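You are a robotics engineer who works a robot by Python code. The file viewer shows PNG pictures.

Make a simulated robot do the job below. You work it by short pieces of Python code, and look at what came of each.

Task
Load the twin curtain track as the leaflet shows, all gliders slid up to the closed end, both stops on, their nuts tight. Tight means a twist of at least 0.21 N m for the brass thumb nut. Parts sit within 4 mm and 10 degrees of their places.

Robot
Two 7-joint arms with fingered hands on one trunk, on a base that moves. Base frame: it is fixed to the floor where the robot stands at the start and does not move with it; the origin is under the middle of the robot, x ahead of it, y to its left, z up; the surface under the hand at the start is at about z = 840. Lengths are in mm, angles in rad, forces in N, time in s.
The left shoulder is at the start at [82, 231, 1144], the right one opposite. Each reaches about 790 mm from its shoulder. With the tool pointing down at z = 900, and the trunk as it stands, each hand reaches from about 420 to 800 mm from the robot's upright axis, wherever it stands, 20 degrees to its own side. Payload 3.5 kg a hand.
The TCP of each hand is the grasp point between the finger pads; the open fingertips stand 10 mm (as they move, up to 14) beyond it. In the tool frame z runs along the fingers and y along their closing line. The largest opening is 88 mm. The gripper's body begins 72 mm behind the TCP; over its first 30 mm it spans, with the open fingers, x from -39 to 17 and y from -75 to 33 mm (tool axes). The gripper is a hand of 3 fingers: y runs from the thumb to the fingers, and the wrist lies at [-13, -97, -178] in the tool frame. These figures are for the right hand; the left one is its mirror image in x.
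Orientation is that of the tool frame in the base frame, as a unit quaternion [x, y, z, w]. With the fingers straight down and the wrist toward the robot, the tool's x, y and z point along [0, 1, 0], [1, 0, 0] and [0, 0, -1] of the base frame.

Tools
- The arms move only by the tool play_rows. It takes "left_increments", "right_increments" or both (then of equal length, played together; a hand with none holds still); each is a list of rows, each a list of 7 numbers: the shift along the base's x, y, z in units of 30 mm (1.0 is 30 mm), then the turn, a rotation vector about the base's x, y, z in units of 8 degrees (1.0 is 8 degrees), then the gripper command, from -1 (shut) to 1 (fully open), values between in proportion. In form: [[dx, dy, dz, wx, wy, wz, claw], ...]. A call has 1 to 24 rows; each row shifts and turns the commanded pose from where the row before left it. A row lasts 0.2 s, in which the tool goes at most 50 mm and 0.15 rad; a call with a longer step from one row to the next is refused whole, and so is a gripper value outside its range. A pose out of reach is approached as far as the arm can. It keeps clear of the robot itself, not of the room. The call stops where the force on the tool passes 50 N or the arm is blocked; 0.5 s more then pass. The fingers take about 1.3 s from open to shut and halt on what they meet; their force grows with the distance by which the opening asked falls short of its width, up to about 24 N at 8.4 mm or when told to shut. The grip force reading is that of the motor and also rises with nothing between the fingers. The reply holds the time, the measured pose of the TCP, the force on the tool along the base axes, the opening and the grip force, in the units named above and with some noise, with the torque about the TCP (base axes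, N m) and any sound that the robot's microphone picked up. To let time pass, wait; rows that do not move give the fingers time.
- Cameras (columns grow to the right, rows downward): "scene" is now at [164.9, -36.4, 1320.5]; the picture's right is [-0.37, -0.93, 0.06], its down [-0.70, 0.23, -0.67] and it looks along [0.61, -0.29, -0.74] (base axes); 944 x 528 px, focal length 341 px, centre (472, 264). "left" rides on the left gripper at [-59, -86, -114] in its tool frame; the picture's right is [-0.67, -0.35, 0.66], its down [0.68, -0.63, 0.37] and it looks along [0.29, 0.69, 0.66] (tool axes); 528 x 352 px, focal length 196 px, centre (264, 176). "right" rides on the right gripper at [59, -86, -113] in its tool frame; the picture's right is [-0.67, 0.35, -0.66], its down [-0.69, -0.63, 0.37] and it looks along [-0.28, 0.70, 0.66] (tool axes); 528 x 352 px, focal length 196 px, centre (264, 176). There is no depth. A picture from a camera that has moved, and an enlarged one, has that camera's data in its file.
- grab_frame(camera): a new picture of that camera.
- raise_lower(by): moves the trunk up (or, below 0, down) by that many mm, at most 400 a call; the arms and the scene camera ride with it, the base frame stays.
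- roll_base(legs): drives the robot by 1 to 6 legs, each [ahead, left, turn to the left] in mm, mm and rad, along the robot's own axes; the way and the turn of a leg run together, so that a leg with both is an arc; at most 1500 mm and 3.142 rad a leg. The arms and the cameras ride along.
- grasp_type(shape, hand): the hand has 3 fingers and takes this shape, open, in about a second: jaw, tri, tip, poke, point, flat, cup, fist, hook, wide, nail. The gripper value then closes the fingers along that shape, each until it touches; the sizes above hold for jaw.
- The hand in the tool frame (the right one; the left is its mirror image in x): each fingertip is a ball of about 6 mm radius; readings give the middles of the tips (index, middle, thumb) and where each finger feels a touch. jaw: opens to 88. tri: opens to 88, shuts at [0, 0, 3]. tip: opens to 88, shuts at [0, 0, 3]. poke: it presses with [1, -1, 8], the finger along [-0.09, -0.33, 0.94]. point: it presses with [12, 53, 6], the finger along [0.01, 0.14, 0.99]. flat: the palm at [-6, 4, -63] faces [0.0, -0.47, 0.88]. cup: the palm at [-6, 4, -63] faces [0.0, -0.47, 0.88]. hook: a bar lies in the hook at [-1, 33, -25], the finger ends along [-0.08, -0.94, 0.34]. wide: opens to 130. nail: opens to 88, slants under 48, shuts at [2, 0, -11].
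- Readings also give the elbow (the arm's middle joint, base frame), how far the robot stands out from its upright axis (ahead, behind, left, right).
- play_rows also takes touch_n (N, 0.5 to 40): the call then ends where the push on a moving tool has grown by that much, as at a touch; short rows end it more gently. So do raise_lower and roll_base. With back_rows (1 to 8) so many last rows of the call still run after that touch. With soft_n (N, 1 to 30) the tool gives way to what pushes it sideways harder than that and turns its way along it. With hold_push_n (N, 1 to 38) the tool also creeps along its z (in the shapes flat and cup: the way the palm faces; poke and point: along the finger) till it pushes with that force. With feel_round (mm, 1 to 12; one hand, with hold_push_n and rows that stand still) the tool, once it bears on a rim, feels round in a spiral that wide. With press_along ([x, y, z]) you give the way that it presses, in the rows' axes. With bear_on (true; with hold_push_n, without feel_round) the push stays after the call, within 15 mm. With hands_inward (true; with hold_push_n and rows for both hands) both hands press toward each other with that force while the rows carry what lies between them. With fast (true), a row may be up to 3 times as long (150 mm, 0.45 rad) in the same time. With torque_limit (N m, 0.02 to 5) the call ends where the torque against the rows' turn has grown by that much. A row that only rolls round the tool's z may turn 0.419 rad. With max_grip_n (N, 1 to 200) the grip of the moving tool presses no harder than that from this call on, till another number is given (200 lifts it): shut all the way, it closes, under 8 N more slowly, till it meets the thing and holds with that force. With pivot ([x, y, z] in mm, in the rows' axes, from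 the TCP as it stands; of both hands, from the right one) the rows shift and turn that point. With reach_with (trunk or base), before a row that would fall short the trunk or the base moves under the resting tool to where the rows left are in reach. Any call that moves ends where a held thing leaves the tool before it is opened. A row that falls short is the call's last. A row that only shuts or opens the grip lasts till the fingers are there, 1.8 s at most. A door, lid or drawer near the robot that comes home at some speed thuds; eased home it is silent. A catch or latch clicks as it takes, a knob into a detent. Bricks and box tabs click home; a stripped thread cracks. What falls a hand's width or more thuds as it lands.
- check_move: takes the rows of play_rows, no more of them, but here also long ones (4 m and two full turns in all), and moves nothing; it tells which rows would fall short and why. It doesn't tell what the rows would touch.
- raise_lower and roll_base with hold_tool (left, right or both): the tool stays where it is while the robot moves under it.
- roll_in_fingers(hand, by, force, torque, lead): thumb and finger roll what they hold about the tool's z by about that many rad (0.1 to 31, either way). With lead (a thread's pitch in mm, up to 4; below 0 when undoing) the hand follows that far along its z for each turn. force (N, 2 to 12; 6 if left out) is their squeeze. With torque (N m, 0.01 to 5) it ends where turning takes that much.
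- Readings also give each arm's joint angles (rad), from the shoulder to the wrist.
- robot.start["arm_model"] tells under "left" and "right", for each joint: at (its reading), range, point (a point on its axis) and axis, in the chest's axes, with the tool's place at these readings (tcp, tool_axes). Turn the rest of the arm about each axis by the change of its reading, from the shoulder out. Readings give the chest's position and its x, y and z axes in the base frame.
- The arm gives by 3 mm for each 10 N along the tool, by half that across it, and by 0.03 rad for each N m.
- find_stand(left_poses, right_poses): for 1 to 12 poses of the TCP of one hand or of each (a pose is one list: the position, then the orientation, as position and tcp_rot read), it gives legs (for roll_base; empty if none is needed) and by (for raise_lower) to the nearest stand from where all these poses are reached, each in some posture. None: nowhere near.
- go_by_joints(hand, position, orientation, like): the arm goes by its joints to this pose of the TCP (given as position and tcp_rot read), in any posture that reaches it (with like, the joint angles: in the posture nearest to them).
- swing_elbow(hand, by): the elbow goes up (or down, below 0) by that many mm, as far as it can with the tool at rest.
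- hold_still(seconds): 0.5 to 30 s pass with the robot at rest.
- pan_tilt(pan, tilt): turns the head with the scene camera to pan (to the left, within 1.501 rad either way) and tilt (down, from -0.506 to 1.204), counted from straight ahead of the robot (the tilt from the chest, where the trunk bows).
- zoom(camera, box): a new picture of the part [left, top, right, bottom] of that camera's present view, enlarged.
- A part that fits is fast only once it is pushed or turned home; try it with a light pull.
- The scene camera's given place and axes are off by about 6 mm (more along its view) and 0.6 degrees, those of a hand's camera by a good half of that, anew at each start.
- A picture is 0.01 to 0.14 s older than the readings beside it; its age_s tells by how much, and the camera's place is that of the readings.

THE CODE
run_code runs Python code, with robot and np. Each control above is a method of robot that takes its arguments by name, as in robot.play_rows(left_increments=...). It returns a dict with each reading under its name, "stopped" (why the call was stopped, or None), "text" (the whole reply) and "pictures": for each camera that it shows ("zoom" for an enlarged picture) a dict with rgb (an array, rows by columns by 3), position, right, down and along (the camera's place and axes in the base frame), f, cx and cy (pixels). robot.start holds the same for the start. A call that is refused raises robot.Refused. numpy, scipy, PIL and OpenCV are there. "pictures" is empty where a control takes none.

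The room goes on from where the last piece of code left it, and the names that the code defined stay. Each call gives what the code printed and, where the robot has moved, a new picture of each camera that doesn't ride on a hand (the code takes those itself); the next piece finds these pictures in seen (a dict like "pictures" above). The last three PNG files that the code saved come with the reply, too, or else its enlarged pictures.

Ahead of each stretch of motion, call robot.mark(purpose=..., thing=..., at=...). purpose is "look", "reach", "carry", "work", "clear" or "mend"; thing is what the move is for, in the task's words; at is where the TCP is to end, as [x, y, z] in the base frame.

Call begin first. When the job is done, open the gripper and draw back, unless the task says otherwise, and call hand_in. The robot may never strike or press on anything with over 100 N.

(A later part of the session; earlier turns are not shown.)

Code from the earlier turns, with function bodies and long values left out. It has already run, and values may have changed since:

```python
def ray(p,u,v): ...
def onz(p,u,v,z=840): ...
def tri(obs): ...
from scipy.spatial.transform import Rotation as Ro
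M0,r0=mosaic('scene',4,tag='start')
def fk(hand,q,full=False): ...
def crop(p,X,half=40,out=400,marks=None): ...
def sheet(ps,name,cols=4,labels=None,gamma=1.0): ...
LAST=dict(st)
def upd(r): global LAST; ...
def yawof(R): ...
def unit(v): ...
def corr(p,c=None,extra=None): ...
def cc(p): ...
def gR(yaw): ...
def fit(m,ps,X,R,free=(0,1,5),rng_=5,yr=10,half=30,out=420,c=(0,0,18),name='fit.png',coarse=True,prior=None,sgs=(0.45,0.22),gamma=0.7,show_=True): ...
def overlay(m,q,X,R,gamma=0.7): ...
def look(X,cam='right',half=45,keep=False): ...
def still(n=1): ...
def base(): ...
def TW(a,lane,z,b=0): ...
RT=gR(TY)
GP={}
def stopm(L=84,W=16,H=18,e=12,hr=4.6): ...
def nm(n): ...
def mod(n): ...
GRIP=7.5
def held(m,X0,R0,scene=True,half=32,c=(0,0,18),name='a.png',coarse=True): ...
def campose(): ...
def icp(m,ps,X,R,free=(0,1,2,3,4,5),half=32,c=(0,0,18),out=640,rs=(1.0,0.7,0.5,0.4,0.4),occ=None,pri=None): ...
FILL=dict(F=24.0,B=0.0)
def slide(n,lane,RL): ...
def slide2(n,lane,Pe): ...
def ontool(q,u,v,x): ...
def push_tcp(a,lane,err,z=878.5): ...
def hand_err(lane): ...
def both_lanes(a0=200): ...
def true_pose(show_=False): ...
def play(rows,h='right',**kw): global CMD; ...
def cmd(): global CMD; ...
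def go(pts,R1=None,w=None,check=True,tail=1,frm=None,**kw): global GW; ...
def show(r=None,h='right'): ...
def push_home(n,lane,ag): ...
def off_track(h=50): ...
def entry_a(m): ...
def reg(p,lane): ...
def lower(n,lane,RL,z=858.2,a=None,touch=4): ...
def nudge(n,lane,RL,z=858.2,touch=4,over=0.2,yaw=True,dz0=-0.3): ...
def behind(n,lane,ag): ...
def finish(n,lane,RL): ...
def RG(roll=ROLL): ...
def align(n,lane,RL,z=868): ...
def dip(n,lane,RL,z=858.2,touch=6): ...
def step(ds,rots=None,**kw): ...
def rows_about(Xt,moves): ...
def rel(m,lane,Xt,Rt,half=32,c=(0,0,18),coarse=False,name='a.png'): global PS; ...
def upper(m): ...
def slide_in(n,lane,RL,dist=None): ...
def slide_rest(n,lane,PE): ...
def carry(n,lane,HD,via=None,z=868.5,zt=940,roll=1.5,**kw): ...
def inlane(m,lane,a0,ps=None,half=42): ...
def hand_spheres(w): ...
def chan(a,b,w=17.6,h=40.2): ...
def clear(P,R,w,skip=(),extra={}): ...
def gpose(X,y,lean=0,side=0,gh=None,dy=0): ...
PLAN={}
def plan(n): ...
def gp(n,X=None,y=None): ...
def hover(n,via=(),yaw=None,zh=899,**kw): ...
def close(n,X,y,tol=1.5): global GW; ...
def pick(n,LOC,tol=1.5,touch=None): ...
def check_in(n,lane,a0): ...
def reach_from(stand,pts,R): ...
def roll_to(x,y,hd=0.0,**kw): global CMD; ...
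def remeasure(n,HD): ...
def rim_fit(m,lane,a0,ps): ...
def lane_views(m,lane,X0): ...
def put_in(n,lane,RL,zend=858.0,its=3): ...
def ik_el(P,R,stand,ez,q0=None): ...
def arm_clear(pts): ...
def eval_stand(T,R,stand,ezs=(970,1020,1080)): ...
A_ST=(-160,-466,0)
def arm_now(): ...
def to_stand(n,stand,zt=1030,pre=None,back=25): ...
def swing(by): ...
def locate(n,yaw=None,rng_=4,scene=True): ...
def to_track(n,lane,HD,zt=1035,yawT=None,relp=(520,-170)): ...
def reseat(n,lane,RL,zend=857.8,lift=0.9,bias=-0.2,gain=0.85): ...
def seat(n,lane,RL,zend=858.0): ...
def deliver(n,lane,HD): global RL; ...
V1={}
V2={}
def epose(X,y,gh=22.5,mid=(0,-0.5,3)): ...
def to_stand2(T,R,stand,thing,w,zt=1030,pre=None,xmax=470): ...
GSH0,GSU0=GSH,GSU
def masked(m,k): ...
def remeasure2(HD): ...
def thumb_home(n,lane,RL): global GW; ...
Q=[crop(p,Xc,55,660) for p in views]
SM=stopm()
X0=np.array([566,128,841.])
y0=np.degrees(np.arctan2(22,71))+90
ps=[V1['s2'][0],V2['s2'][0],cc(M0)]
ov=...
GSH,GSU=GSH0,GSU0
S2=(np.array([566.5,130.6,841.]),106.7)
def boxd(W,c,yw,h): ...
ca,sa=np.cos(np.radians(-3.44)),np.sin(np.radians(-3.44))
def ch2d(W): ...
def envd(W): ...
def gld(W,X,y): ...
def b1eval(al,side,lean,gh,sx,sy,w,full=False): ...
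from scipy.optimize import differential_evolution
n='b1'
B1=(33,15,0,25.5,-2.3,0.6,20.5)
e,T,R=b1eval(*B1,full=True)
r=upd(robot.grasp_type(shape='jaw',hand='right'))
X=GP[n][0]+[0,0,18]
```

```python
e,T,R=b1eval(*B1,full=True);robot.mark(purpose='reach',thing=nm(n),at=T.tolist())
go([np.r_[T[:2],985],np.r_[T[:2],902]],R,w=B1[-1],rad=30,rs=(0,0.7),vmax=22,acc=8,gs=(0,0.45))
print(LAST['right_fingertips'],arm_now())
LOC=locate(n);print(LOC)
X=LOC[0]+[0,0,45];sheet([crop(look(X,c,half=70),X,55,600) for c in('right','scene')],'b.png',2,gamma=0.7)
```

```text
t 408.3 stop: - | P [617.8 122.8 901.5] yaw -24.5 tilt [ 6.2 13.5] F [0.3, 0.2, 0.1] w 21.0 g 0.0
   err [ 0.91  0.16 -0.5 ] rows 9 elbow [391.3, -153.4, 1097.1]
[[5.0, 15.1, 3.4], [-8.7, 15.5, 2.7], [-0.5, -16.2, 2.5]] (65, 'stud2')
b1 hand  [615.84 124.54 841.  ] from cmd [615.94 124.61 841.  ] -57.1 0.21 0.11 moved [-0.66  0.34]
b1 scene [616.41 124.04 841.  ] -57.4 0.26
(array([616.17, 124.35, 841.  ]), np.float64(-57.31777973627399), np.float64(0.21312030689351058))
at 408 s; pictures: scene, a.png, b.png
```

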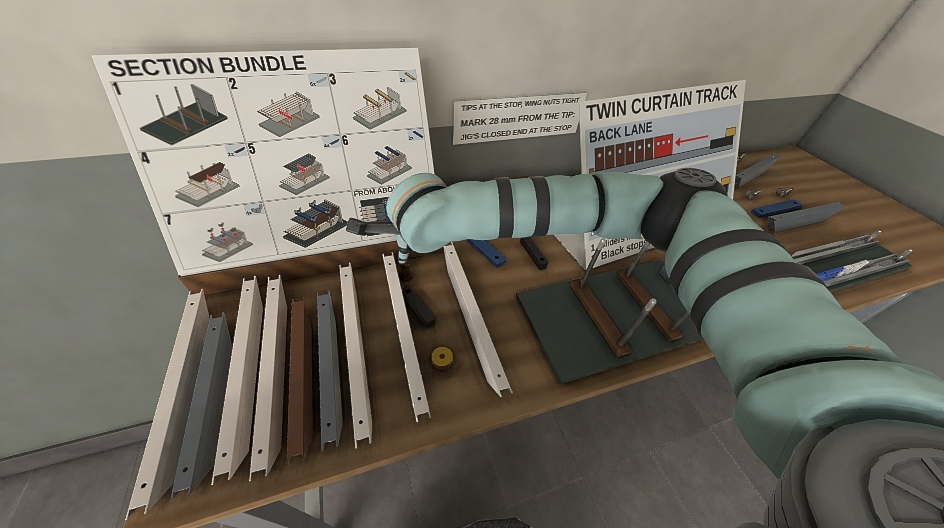

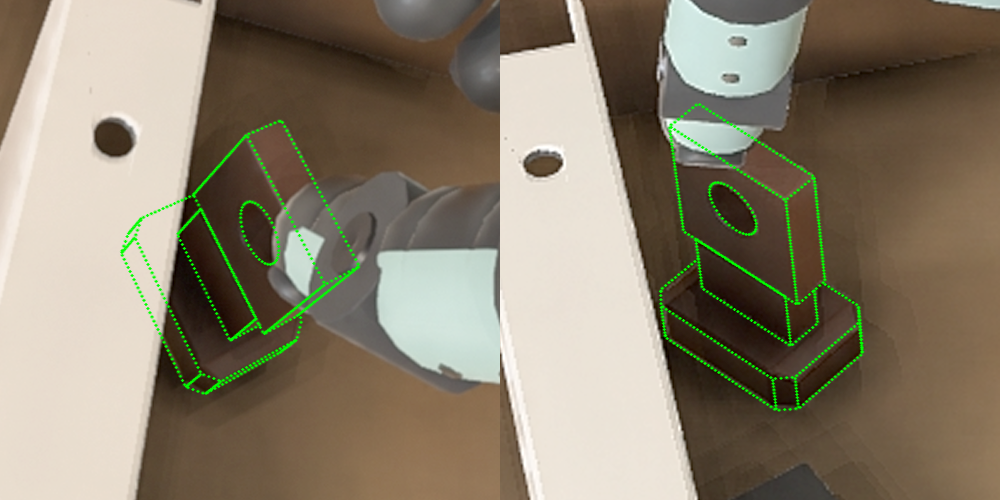

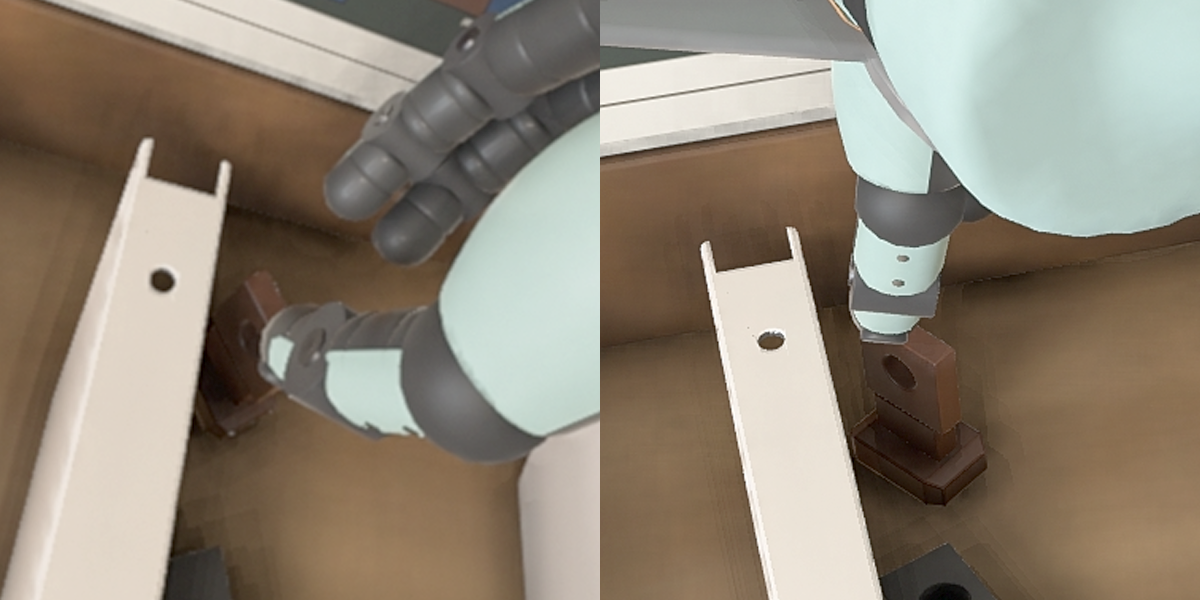

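```python
GP[n]=(LOC[0],LOC[1]);e,T,R=b1eval(*B1,full=True);P=cmd()
r=go([np.r_[T[:2],P[2]-6],T],R,acc=6,vmax=9,rad=3,rs=(0,0.6),touch_n=2.0);print(arm_now())
X=GP[n][0];ph=look(X+[0,0,18],half=38);psn=look(X+[0,0,18],'scene',half=32)
X2,R2,sc,o=fit(GSH,[ph,psn],X,gR(GP[n][1]),rng_=2,yr=2.5,half=32,show_=False,out=600)
K,Rk,_=campose();print('in tool',Rk.T@(X2+[0,0,22.5]-K),X2,yawof(R2),sc)
sheet(o,'a.png',2)
```

```text
t 410.5 stop: - | P [615.3 122.5 865.7] yaw -24.5 tilt [ 6.2 13.5] F [0.2, -0.2, -0.3] w 21.0 g 0.0
   err [-1.27 -0.29 -0.57] rows 6 elbow [389.7, -151.6, 1076.4]
(43, 'stud2')
in tool [ 0.78 -0.11  3.47] [617.39 124.07 841.  ] -57.396470494060296 0.19544638132640826
at 410 s; pictures: scene, a.png
```

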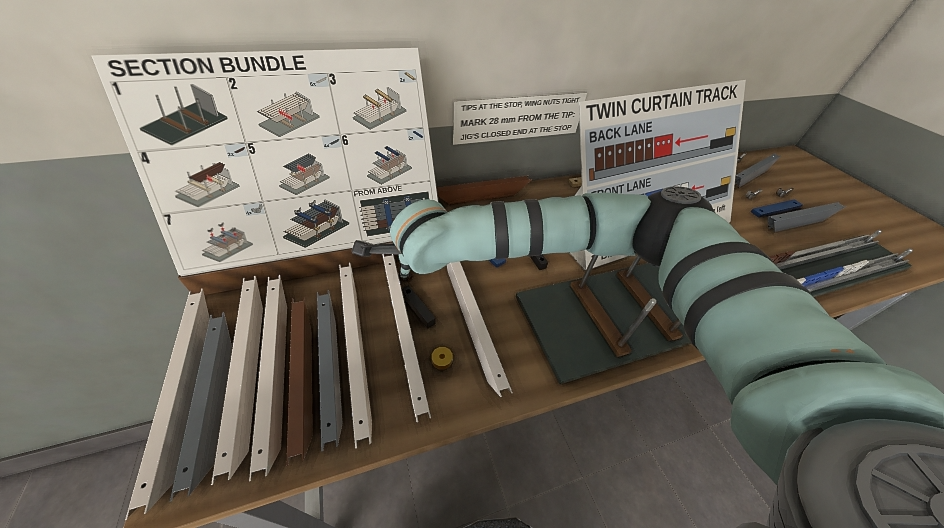

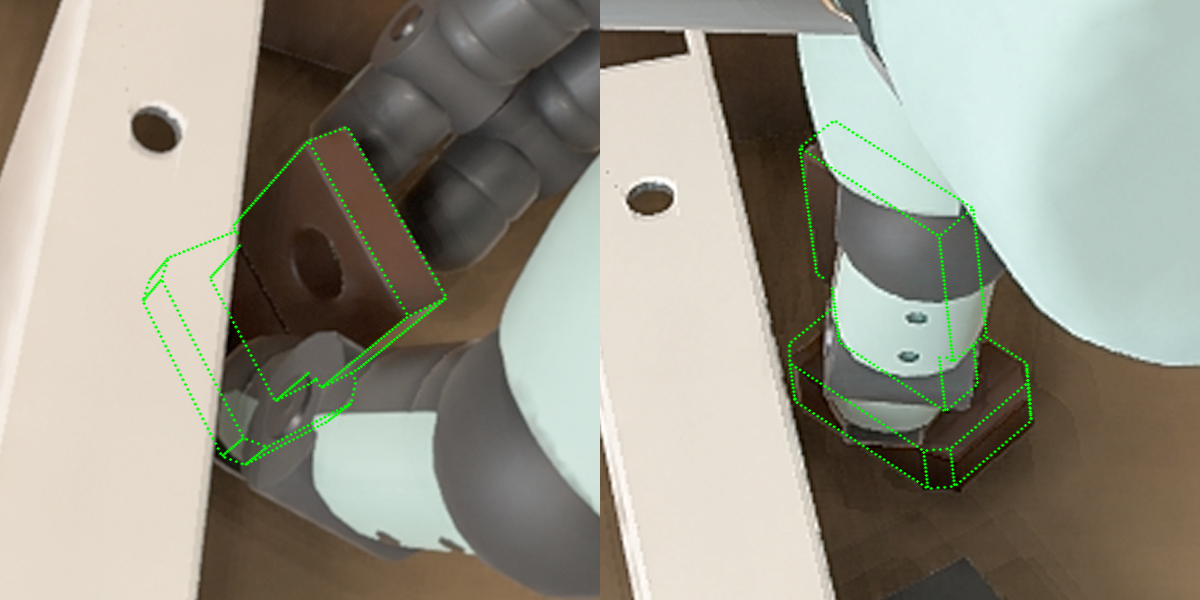

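```python
GW=-1.0;play(still(1),max_grip_n=GRIP);print(LAST['right_fingertips'])
ph=look(X+[0,0,18],half=38);psn=look(X+[0,0,18],'scene',half=32)
X0=X+[0,-1,0];R0=gR(-26)
sheet([overlay(GSH,crop(p,X0+[0,0,18],32,600),X0,R0) for p in (ph,psn)],'a.png',2)
```

```text
t 411.6 stop: - | P [616.1 122.9 866.6] yaw -24.5 tilt [ 6.2 13.5] F [-0.6, -0.3, 1.1] w 0.2 g 6.3
   > right_mean force: [-0.07, 0.26, 0.33]
   > right_touch: [[4.4, 1.0, 4.8], [-9.7, -0.4, 3.8], [-0.7, -4.9, 2.4]]
[[4.6, 4.8, 4.4], [-9.0, 4.4, 2.9], [0.0, -9.9, 3.3]]
at 412 s; pictures: scene, a.png
```

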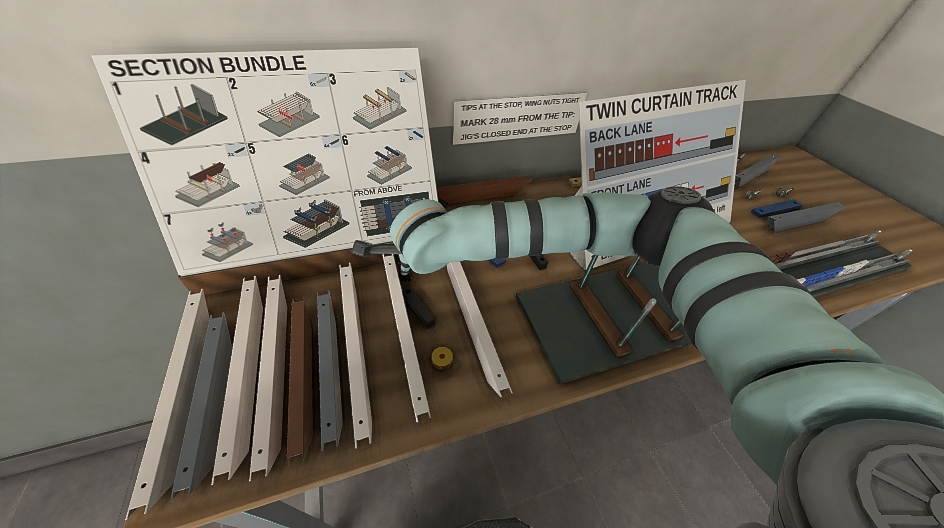

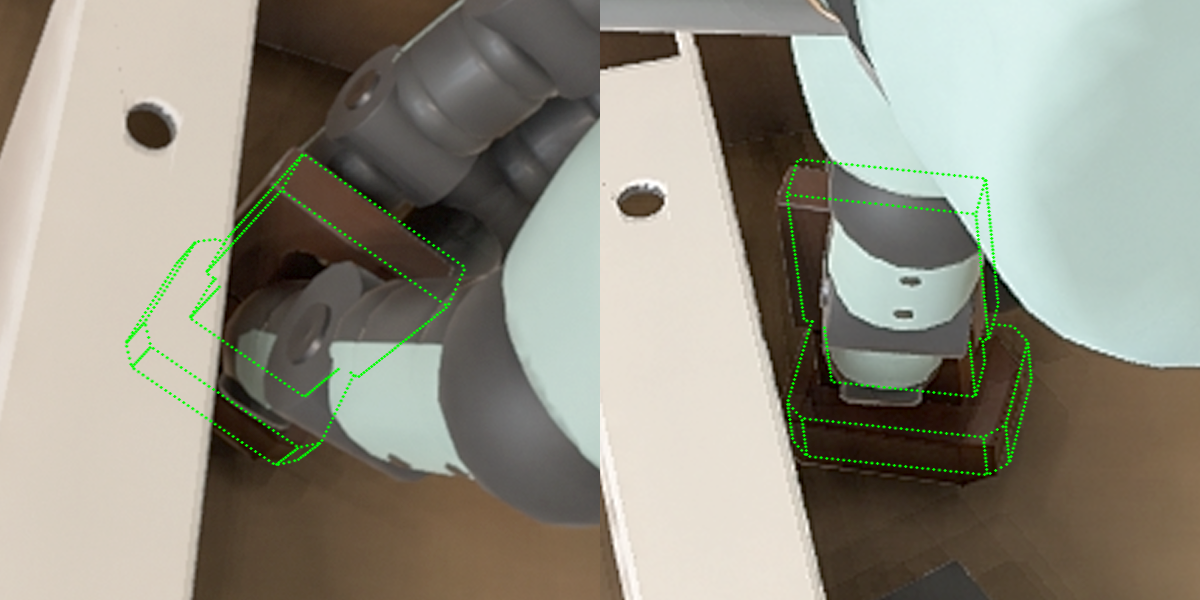

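```python
K,Rk,_=campose();X0=X+[-1,0.3,0];HD=(Rk.T@(X0-K),Rk.T@gR(-27));print(HD)
robot.mark(purpose='carry',thing=nm(n)+' to the back lane',at=TW(330,'B',882).tolist())
P=cmd();r=go([P+[-0.5,-3.5,5],P+[-3,-6,70]],None,acc=6,vmax=25,tail=0,rad=4)
HD2=remeasure(n,HD);print(LAST['right_fingertips'])
```

```text
(array([-5.62, -2.44, 25.61]), array([[-0.96, -0.04,  0.26],
       [-0.04,  1.  , -0.  ],
       [-0.26, -0.01, -0.97]]))
t 413.2 stop: - | P [613.4 116.7 936.3] yaw -24.5 tilt [ 6.2 13.5] F [-0.5, -0.3, -0.4] w 1.1 g 4.9
   > right_touch: [[6.3, 0.6, 4.0], [-8.1, 0.9, 2.9], [0.2, -5.1, 2.6]]
   err [-0.17 -0.09  0.03] rows 6 elbow [388.7, -162.1, 1120.8]
held now [-4.56 -3.92 25.18] [ -6.23 -15.56   1.84] score 0.34
[[6.7, 4.9, 3.8], [-9.0, 4.4, 2.9], [-0.6, -9.3, 2.1]]
at 413 s; pictures: scene, b.png
```

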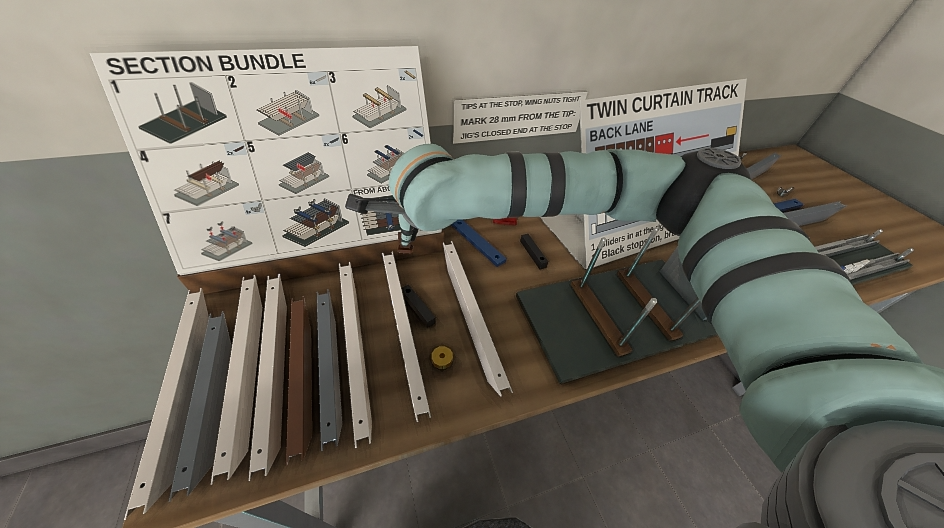

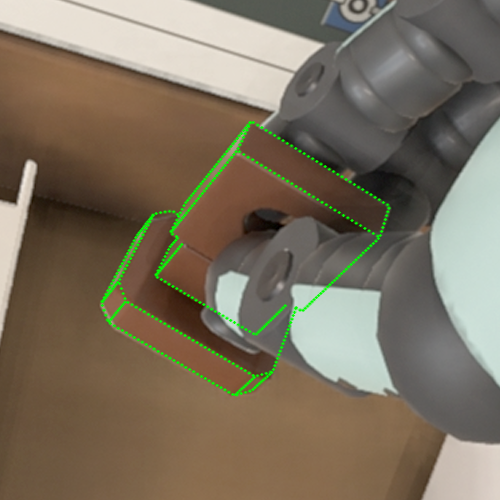

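```python
def to_track2(n,lane,HD,zt=1035,relp=(520,-170),stand=None):
    robot.mark(purpose='carry',thing=nm(n)+' to the '+('front' if lane=='F' else 'back')+' lane',at=TW(entry_a(mod(n)),lane,881).tolist())
    P=cmd();b=base();Rz=Ro.from_euler('z',b[2]).as_matrix();Tr=Rz@[*relp,zt]+[b[0],b[1],0]
    go([np.r_[P[:2],zt-15],Tr],Rz@RT@HD[1].T,rad=45,rs=(0.2,1),tail=0,acc=10)
    roll_to(*(stand or A_ST));return remeasure(n,HD)
HD3=to_track2(n,'B',HD2)
RL=carry(n,'B',HD3,via=[],zt=925,rad=40,vmax=38,acc=10,rs=(0,0.7),roll=0)
```

```text
t 415.6 stop: - | P [ 558.7   47.2 1034.4] yaw -5.8 tilt [ 7.2 14.9] F [0.0, -0.1, -0.5] w 1.8 g 4.8
   > right_touch: [[6.0, 0.6, 3.4], [-6.7, 0.6, 3.0], [1.1, -4.3, 3.2]]
   err [ 0.36 -1.54 -0.6 ] rows 8 elbow [305.6, -256.4, 1166.7]
t 419.7 stop: - | P [ 352.  -634.2 1034.6] yaw -6.3 tilt [ 7.3 14.7] F [0.1, 0.3, -0.4] w 2.1 g 5.5
   > right_touch: [[5.6, 0.5, 4.1], [-7.5, 0.3, 2.5], [0.3, -5.2, 3.5]]
   base [-166.2, -462.0, -0.001] elbow [95.9, -936.2, 1168.6] out [555.0, 247.0, 579.0, 533.0]
held now [-5.97 -4.06 26.29] [ -8.9  -17.78   1.71] score 0.28
t 422.3 stop: - | P [ 387.  -814.9  894.9] yaw -6.6 tilt [10.  16.7] F [0.2, 0.2, 0.3] w 0.9 g 7.8
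   > right_mean force: [0.03, -0.43, -0.03]
   > right_touch: [[3.5, 0.9, 2.7], [-8.3, 0.7, 3.6], [0.8, -4.0, 3.4]]
   err [ 0.5   1.76 -0.76] rows 11 elbow [7.6, -983.4, 1136.8]
lane shift hand [-0.17  0.15] scene [ 0.29 -0.13] | part a,b,z [330.52  -0.84 869.8 ] rot [ 1.68 -2.65 -0.94] score 0.27 rms 0.11
    in tool [-6.59 -4.88 23.78] [ -6.98 -20.46   1.33]
at 422 s; pictures: scene, b.png, a.png
```

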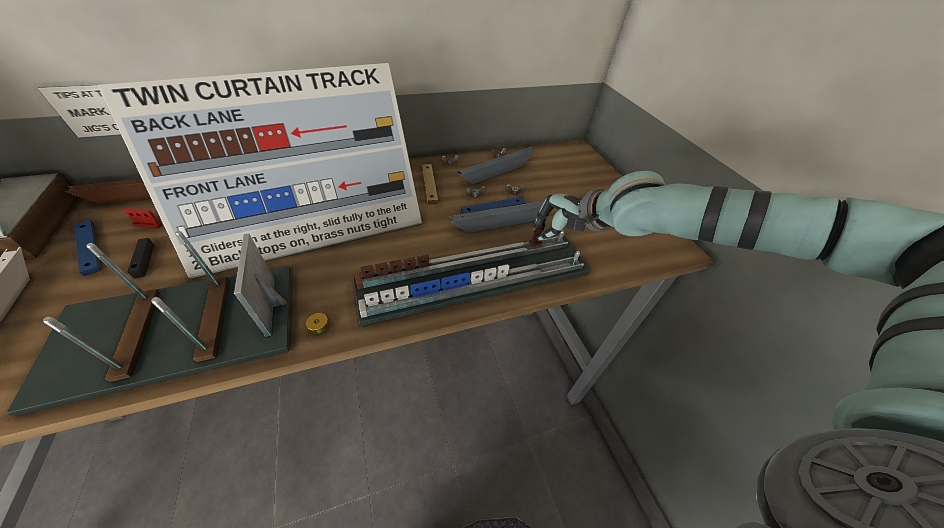

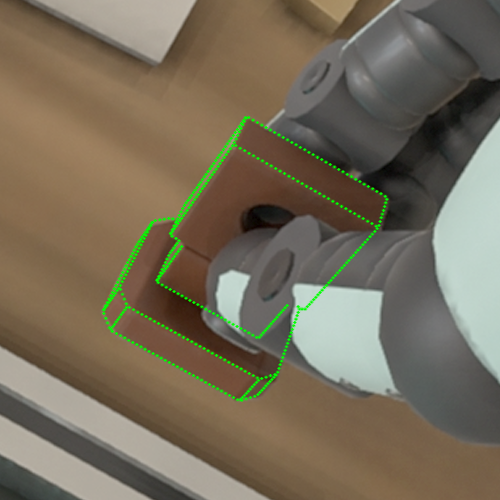

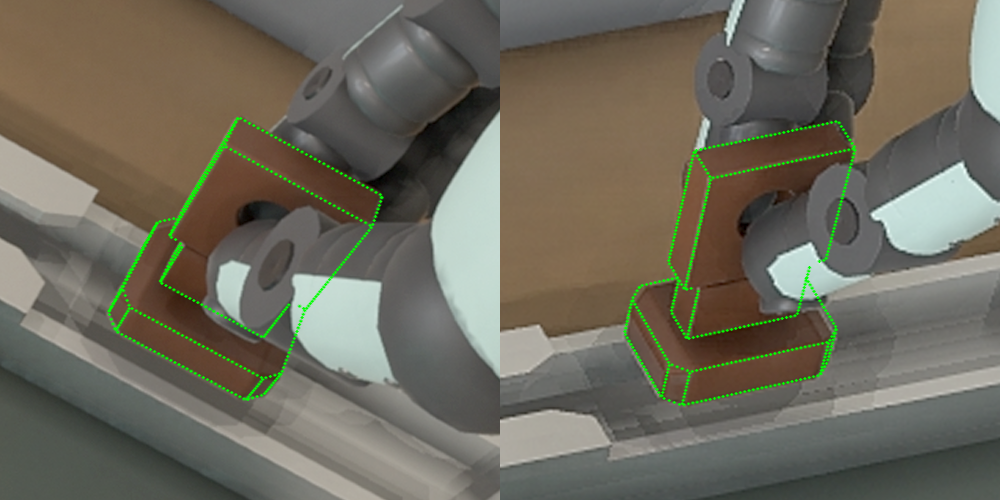

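```python
RL,ok=seat(n,'B',RL);print('seated',ok)
if ok: print(finish(n,'B',RL),FILL)
```

```text
t 423.1 stop: - | P [ 388.4 -816.1  891. ] yaw -6.6 tilt [10.  16.7] F [0.1, -0.8, 0.4] w 0.9 g 7.7
   > right_touch: [[4.3, 1.5, 2.9], [-8.2, 0.8, 3.2], [-0.5, -4.1, 3.6]]
lane shift hand [ 1.37 -0.21] scene [ 0.24 -0.06] | part a,b,z [331.69   0.77 866.61] rot [ 1.85 -2.89 -1.04] score 0.27 rms 0.10
    in tool [-6.43 -4.63 23.12] [ -6.8  -20.7    1.28]
t 424.5 stop: - | P [ 387.  -816.   883.7] yaw -6.6 tilt [10.  16.7] F [0.3, 0.7, 0.4] w 1.0 g 7.3
   > right_touch: [[4.7, 0.5, 3.2], [-7.9, 0.7, 3.5], [-1.3, -3.8, 2.6]]
in lane [  0.16 330.29  -0.6  857.1    0.  ] -> [330.75  -0.81 856.94] [-0.7  -1.71  1.9 ] rms 0.12
    in tool [-6.27 -5.21 25.6 ] [ -9.8  -19.35   3.7 ]
seated True
t 425.7 stop: - | P [ 387.  -816.   883.7] yaw -6.6 tilt [10.  16.7] F [0.6, -0.1, 0.0] w 16.6 g 0.0
   > right_mean force: [-0.13, 0.05, 0.02]
t 427.0 stop: - | P [ 371.2 -838.4  880.1] yaw -3.4 tilt [0.6 5.1] F [0.2, 0.0, 0.3] w 17.3 g 0.1
   err [-0.19 -0.9  -0.97] rows 5 elbow [21.8, -980.0, 1139.0]
stands at [330.61  -0.32 856.9 ] 0.26
t 429.3 stop: - | P [ 374.2 -801.4  879.8] yaw -3.6 tilt [-0.  5.] F [-0.5, 0.0, -0.5] w 17.3 g 0.1
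   err [ 0.63 -0.08 -1.27] rows 9 elbow [40.4, -973.0, 1136.0]
t 431.8 stop: - | P [ 383.1 -638.2  879.9] yaw -3.0 tilt [0.4 4.6] F [0.3, -0.2, 0.0] w 17.3 g 0.2
   err [-0.16  2.41 -1.17] rows 10 elbow [131.3, -906.0, 1091.0]
t 433.4 stop: stopped in row 5 (right hand): the force on the tool changed by as much as was asked; the  | P [ 384.2 -632.5  880.3] yaw -3.6 tilt [0.6 5.1] F [0.4, -2.7, 0.0] w 17.4 g 0.1
   > right_touch: [[9.1, 14.8, 2.8], -, -]
   err [ 0.28 -2.87 -0.77] rows 5 elbow [135.4, -900.2, 1087.4]
ball at [144.77  60.97 877.8 ] expected 147.9
True {'F': 246.5, 'B': 144.0}
at 433 s; pictures: scene, b.png, a.png
```

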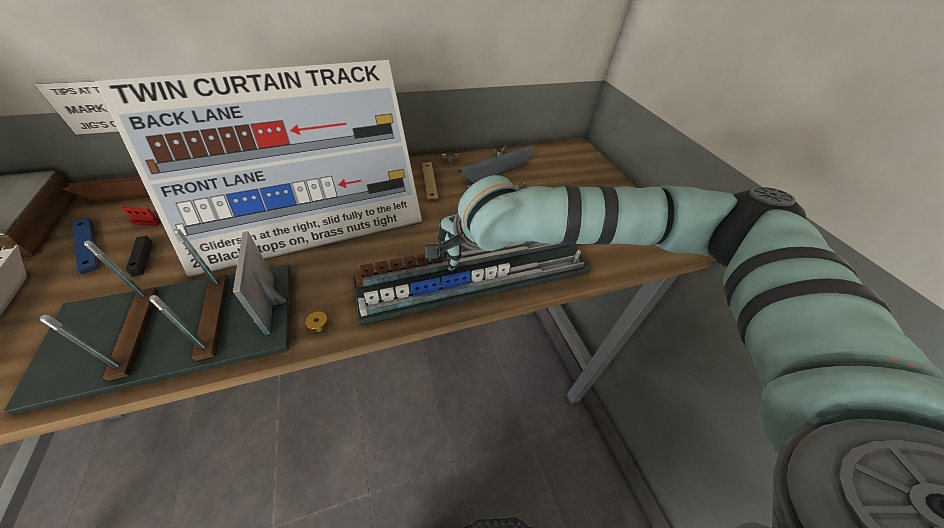

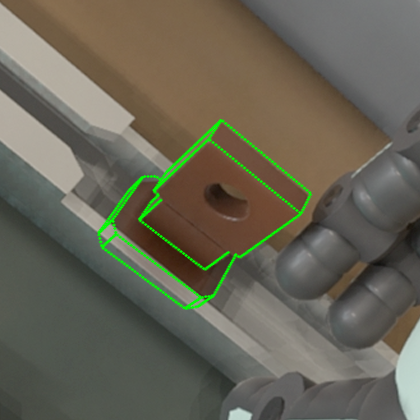

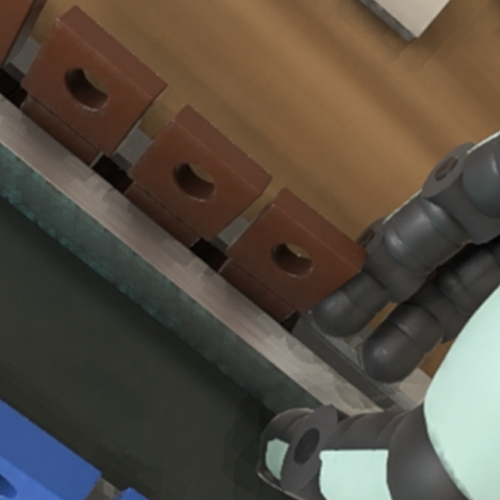

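```python
p=robot.grab_frame(camera='scene')['pictures']['scene'];p['cam']='scene';p['rgb']=np.asarray(p['rgb']);q=corr(p)
BL=onz(q,187,276,842);BR=onz(q,423,221,842);e=unit(BR-BL)
def onpl(u,v,P0,nrm):
    o,d=ray(q,u,v);return o+d*((P0-o)@nrm)/(d@nrm)
TLc=onpl(87,85,BL,e);TRc=onpl(388,61,BR,e);print(BL,BR,TLc,TRc)
LEAF=(BL,BR,TLc)
def leafd(W):
    BL,BR,TLc=LEAF;e=unit(BR-BL);f=unit((TLc-BL)-((TLc-BL)@e)*e);n_=np.cross(e,f);d=W-BL
    u=d@e;v=d@f;w=d@n_;return np.sqrt((u-u.clip(0,np.linalg.norm(BR-BL)))**2+(v-v.clip(0,np.linalg.norm(TLc-BL)))**2+w**2)
def arm_leaf(pts):
    S=np.array([[*(pts[a]*(1-u)+pts[b]*u),r_] for a,b,r_ in((1,3,62),(3,5,56)) for u in np.linspace(0,1,12)]);return round(float((leafd(S[:,:3])-S[:,3]).min()))
def hand_leaf(T,R,w):
    S=hand_spheres(w);return round(float((leafd(T+S[:,:3]@R.T)-S[:,3]).min()))
n='red';GP[n]=(np.array([699.6,-117.4,841.]),-24.0);PLAN[n]=dict(w=16);T,R=gp(n);print(T,clear(T,R,16),[hand_leaf(np.r_[T[:2],z],R,16) for z in (865,950,1030)])
for st in [(40,60,0),(40,130,0),(40,0,0)]:
    print(st,eval_stand(T,R,st,ezs=(1040,1080,1150)),[arm_leaf(ik_el(T,R,st,ez)[3]) for ez in (1040,1080,1150)])
```

```text
[ 523.68 -205.71  842.  ] [ 542.63 -631.07  842.  ] [ 645.3  -200.3  1109.15] [ 713.   -623.48 1096.6 ]
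[ 700.7  -115.92  865.  ] (13.7, 'table', 42) [59, 63, 61]
(40, 60, 0) ez1040: e0 m1.08 q4 1.3 (11, 'stud4') | ez1080: e0 m1.14 q4 1.3 (32, 'stud1') | ez1149: e0 m0.84 q4 1.3 (61, 'stud1') [30, 31, 38]
(40, 130, 0) ez1040: e0 m1.15 q4 1.4 (4, 'stud4') | ez1080: e0 m1.14 q4 1.4 (30, 'stud1') | ez1150: e0 m0.86 q4 1.4 (59, 'stud1') [39, 40, 43]
(40, 0, 0) ez1040: e0 m0.94 q4 1.2 (16, 'stud4') | ez1080: e0 m1.00 q4 1.2 (35, 'stud1') | ez1150: e0 m0.81 q4 1.2 (63, 'stud1') [25, 26, 33]
at 433 s; pictures: none, as the robot has not moved
```

```python
st=(40,110,0);b=base();robot.mark(purpose='reach',thing=nm(n),at=T.tolist())
Tr=np.array([350,-90-(st[1]-b[1]),1030])
go(off_track(60)+[Tr],R,w=16,rad=45,rs=(0.25,1),tail=0,acc=12)
roll_to(*st)
def arm_pts():
    CP=np.array(LAST['chest position']);CA=np.array(LAST['chest axes']).T;return fk('right',np.array(LAST['right_joint angles']),True)[2]@CA.T+CP
print(arm_now(),arm_leaf(arm_pts()))
V4={'s1':look([592,-130,850.],'right',half=70),'s1s':look([592,-130,850.],'scene',half=70)}
X=GP[n][0]+[-30,0,18];sheet([crop(look(X,c,half=110),X,100,600) for c in('right','scene')],'b.png',2,gamma=0.7)
```

```text
t 435.4 stop: - | P [ 350.4 -661.6 1028.5] yaw -24.1 tilt [-0.   0.3] F [-0.5, -0.1, 0.4] w 15.9 g 0.1
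   err [ 0.4  0.2 -1.5] rows 8 elbow [134.6, -895.6, 1199.2]
t 439.4 stop: - | P [ 555.3  -85.5 1030. ] yaw -24.5 tilt [0.2 0.3] F [0.4, -0.1, 0.3] w 15.9 g 0.1
   base [39.5, 118.6, -0.013] elbow [337.1, -320.6, 1195.5] out [558.0, 259.0, 578.0, 496.0]
(157, 'stud4') 195
at 439 s; pictures: scene, b.png
```

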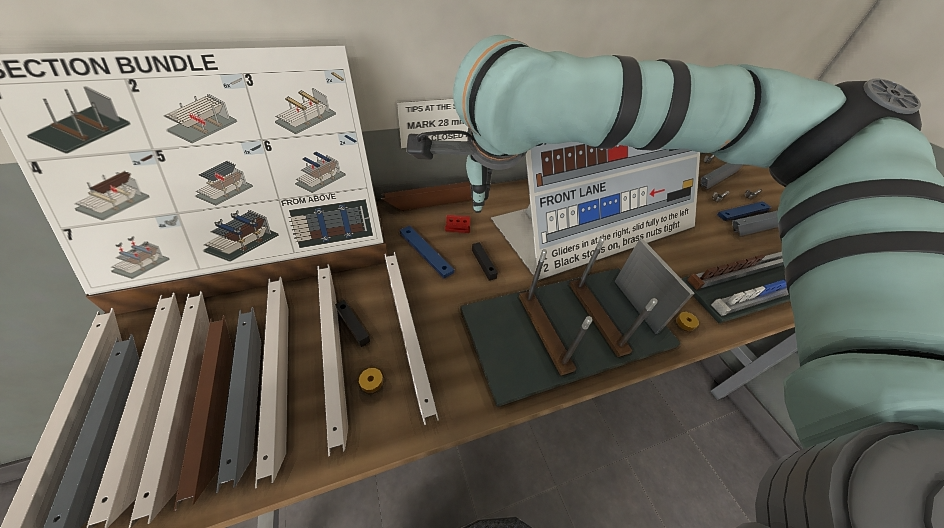

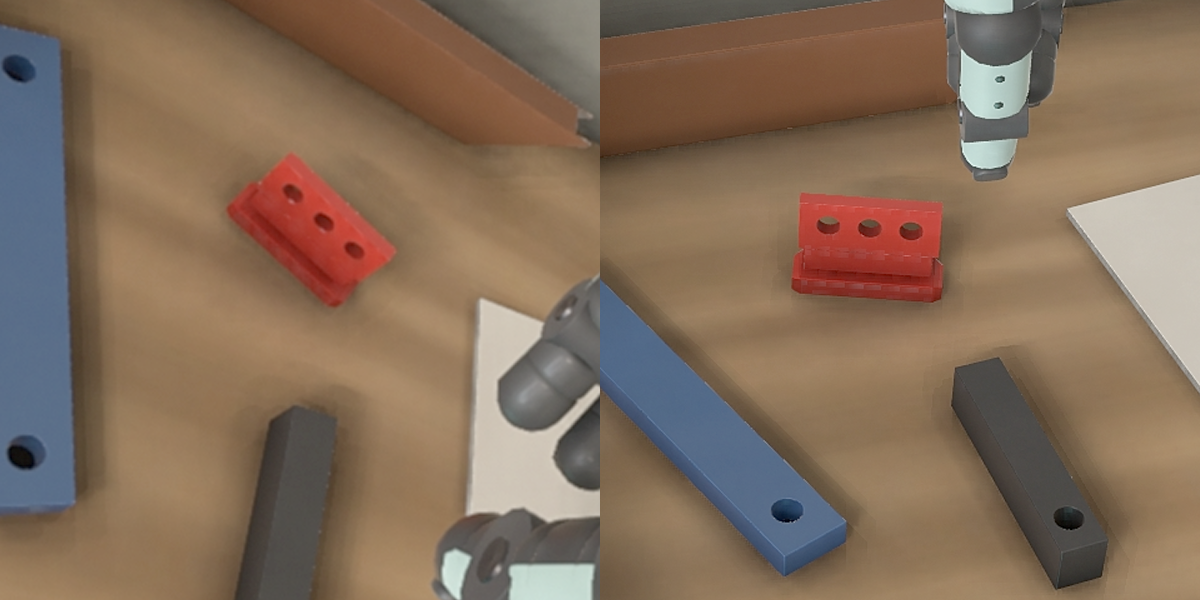

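```python
LOC=hover(n,via=[np.r_[T[:2],975]],rad=70);print(LOC,arm_now(),arm_leaf(arm_pts()))
```

```text
clearance (13.7, 'table', 42) at hover (47.7, 'table', 42)
t 442.0 stop: - | P [ 701.3 -114.7  897.3] yaw -24.1 tilt [-0.1  0.1] F [-0.4, 0.8, -0.5] w 15.8 g 0.0
   err [ 0.6   1.22 -1.7 ] rows 10 elbow [384.6, -268.5, 1098.1]
red hand  [ 700.04 -115.39  841.  ] from cmd [ 699.14 -119.11  841.  ] -23.9 0.26 0.10 moved [0.44 2.01]
red scene [ 699.88 -117.61  841.  ] -23.9 0.32
(array([ 699.67, -117.38,  841.  ]), np.float64(-23.9713267056445), np.float64(0.2563754941889017)) (58, 'stud1') 49
at 442 s; pictures: scene, a.png
```

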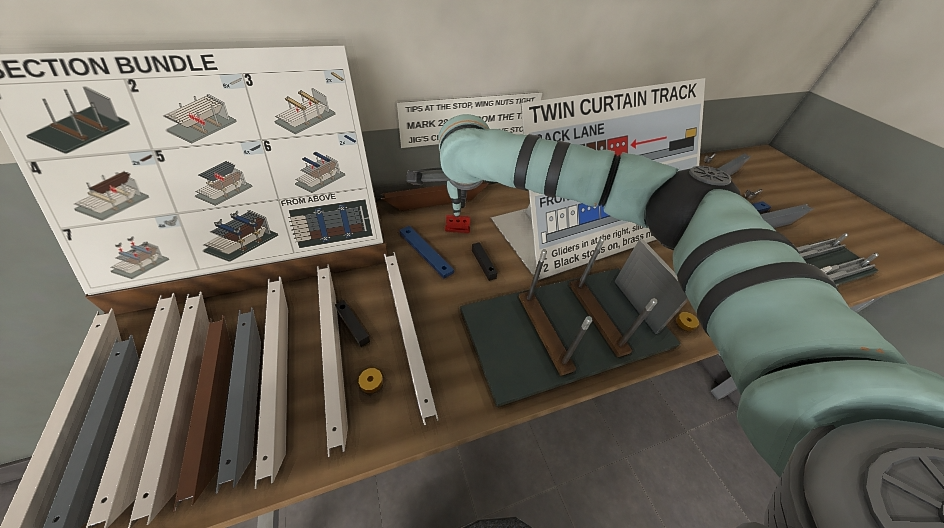

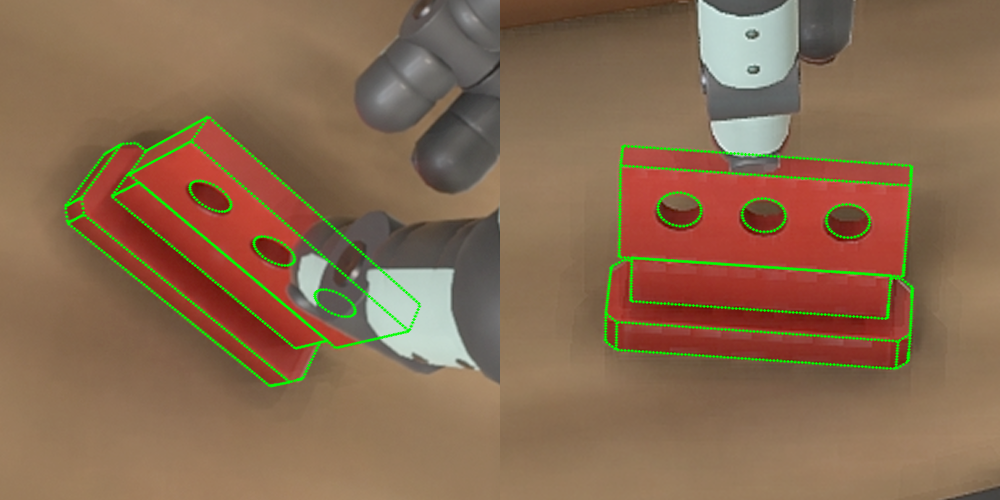

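```python
HD=pick(n,LOC,tol=2.2,touch=2.5);print(HD,arm_now(),arm_leaf(arm_pts()))
```

```text
t 443.8 stop: - | P [ 701.3 -115.1  864.4] yaw -23.9 tilt [-0.2  0. ] F [-1.2, 0.6, 0.1] w 15.8 g 0.0
   err [ 0.54  0.8  -0.6 ] rows 5 elbow [380.2, -263.2, 1079.9]
off in tool axes [-0.05 -0.33 -0.86] score 0.22
t 444.9 stop: - | P [ 701.3 -115.3  864.7] yaw -23.9 tilt [-0.2  0. ] F [0.3, 0.3, 0.3] w 0.7 g 7.3
   > right_mean force: [-0.11, 0.19, 0.36]
   > right_touch: [[4.7, 2.4, 2.2], [-8.6, 0.1, 4.2], [-0.1, -4.3, 2.9]]
held, score 0.28
    in tool [-2.27 -2.46 23.34] [ 1.51  0.07 -4.67]
(array([-2.27, -2.46, 23.34]), array([[-1.  , -0.08, -0.  ],
       [-0.08,  1.  , -0.03],
       [ 0.  , -0.03, -1.  ]])) (32, 'stud1') 42
at 445 s; pictures: scene, a.png
```

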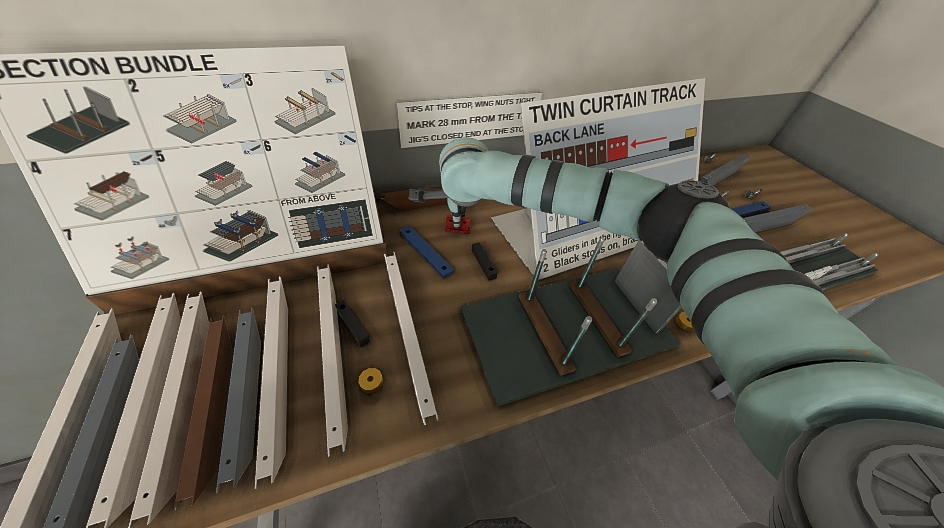

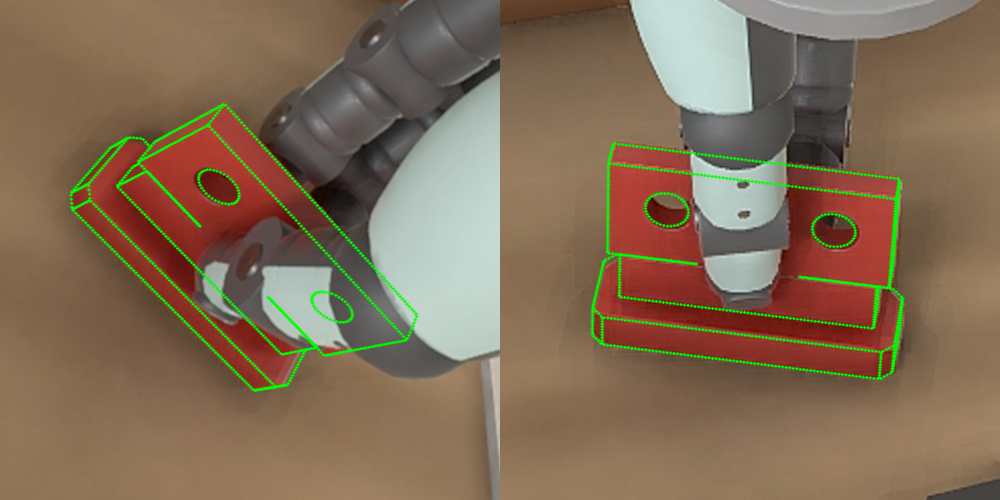

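```python
HD3=to_track2(n,'B',HD,relp=(510,-170))
RL=carry(n,'B',HD3,via=[],zt=925,rad=40,vmax=38,acc=10,rs=(0,0.7),roll=0)
```

```text
t 447.8 stop: - | P [ 548.7  -58.2 1034.4] yaw 0.4 tilt [-1.4 -0.1] F [-0.9, -0.8, -0.8] w 0.4 g 7.4
   > right_touch: [[5.1, 2.0, 3.4], [-8.5, -0.4, 4.4], [-0.7, -3.6, 3.0]]
   err [ 1.45 -0.08 -0.6 ] rows 12 elbow [330.6, -328.7, 1179.8]
t 451.7 stop: - | P [ 352.4 -640.2 1034.2] yaw 1.0 tilt [-1.5 -0.1] F [-0.2, -0.2, -0.7] w 0.4 g 7.7
   > right_touch: [[4.5, 2.4, 3.6], [-8.3, -0.1, 3.4], [1.1, -3.7, 2.8]]
   base [-155.3, -466.4, -0.0] elbow [135.5, -914.5, 1180.5] out [550.0, 242.0, 577.0, 506.0]
held now [-1.31 -2.9  23.59] [-3.46  0.27 -5.47] score 0.32
t 454.4 stop: - | P [ 386.4 -824.8  892.9] yaw 1.8 tilt [ 3.6 -0.3] F [0.3, -0.2, -0.3] w 0.0 g 7.3
   > right_mean force: [0.12, 0.07, 0.0]
   > right_touch: [[4.8, 2.3, 2.9], [-9.3, 1.1, 2.6], [0.2, -4.7, 3.2]]
   err [-0.97  0.83  0.69] rows 11 elbow [36.3, -982.1, 1127.8]
lane shift hand [ 0.17 -0.55] scene [ 0.32 -0.  ] | part a,b,z [344.03  -1.13 868.13] rot [-1.01 -0.55  1.86] score 0.30 rms 0.11
    in tool [-2.08 -3.23 24.63] [-4.69 -0.15 -3.35]
at 454 s; pictures: scene, b.png, a.png
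```

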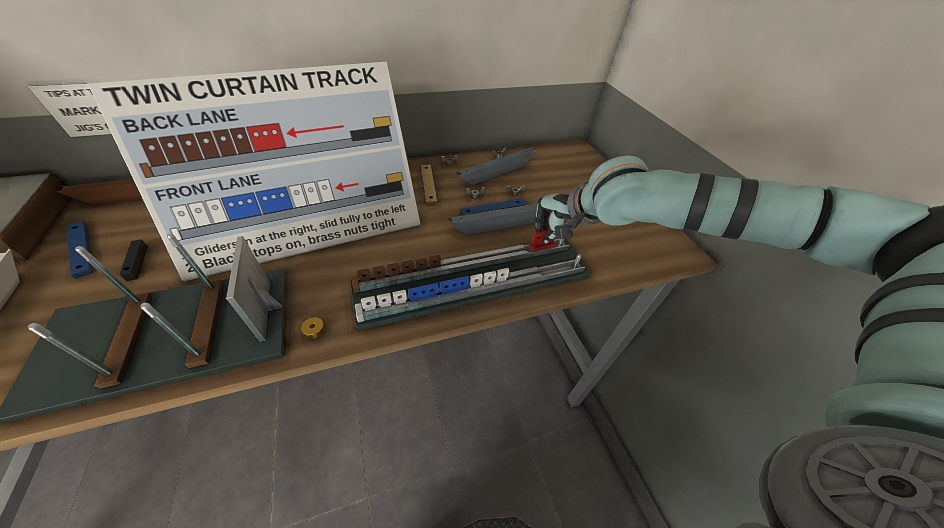

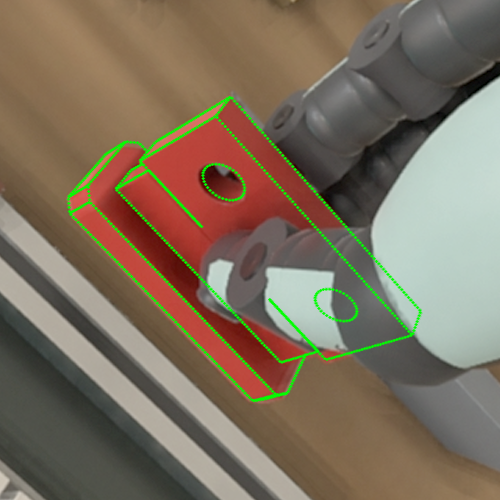

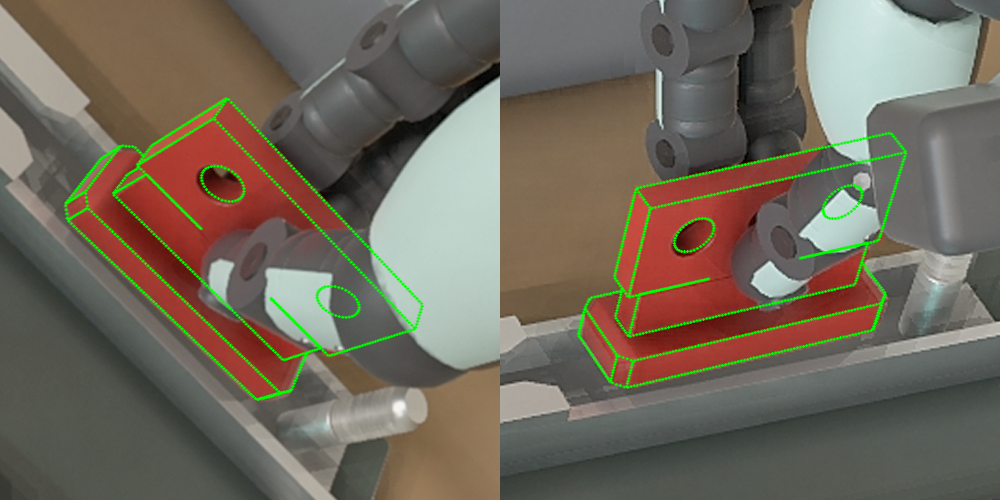

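```python
RL,ok=seat(n,'B',RL);print('seated',ok,RL[2:])
```

```text
t 455.3 stop: - | P [ 388.4 -825.8  888.8] yaw 0.3 tilt [ 3.5 -0.6] F [0.2, 0.4, -0.8] w 0.0 g 7.7
   > right_touch: [[5.3, 2.1, 2.5], [-9.4, 1.1, 2.7], [-0.3, -3.5, 2.8]]
lane shift hand [-0.46  0.28] scene [ 0.28 -0.14] | part a,b,z [344.73   1.25 865.94] rot [-1.17 -0.53  0.36] score 0.30 rms 0.11
    in tool [-1.94 -2.66 22.76] [-4.69 -0.02 -3.39]
t 456.0 stop: - | P [ 387.1 -825.9  890. ] yaw 0.3 tilt [ 3.5 -0.6] F [-0.3, -1.0, -0.6] w 0.0 g 7.5
   > right_touch: [[5.4, 2.0, 2.8], [-9.1, 0.6, 3.2], [0.9, -4.5, 2.6]]
lane shift hand [-0.16 -1.34] scene [ 0.38 -0.11] | part a,b,z [344.3   -0.   866.29] rot [-1.07 -0.53  0.47] score 0.30 rms 0.11
    in tool [-1.33 -2.63 23.61] [-4.58 -0.02 -3.29]
t 457.0 stop: - | P [ 386.4 -825.8  881.3] yaw 0.3 tilt [ 3.5 -0.4] F [-0.2, 0.8, -1.2] w 0.0 g 6.9
   > right_touch: [[5.4, 2.5, 2.9], [-8.1, 0.5, 3.0], [0.1, -3.4, 2.8]]
in lane [  0.2 344.3  -0.6 858.3  -2. ] -> [344.3   -0.81 858.51] [-2.7   0.06  0.56] rms 0.12
    in tool [-1.44 -2.68 22.68] [-6.19  0.47 -3.2 ]
seated True (array([344.3 ,  -0.81, 858.51]), array([-2.7 ,  0.06,  0.56]))
at 457 s; pictures: scene, a.png
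```

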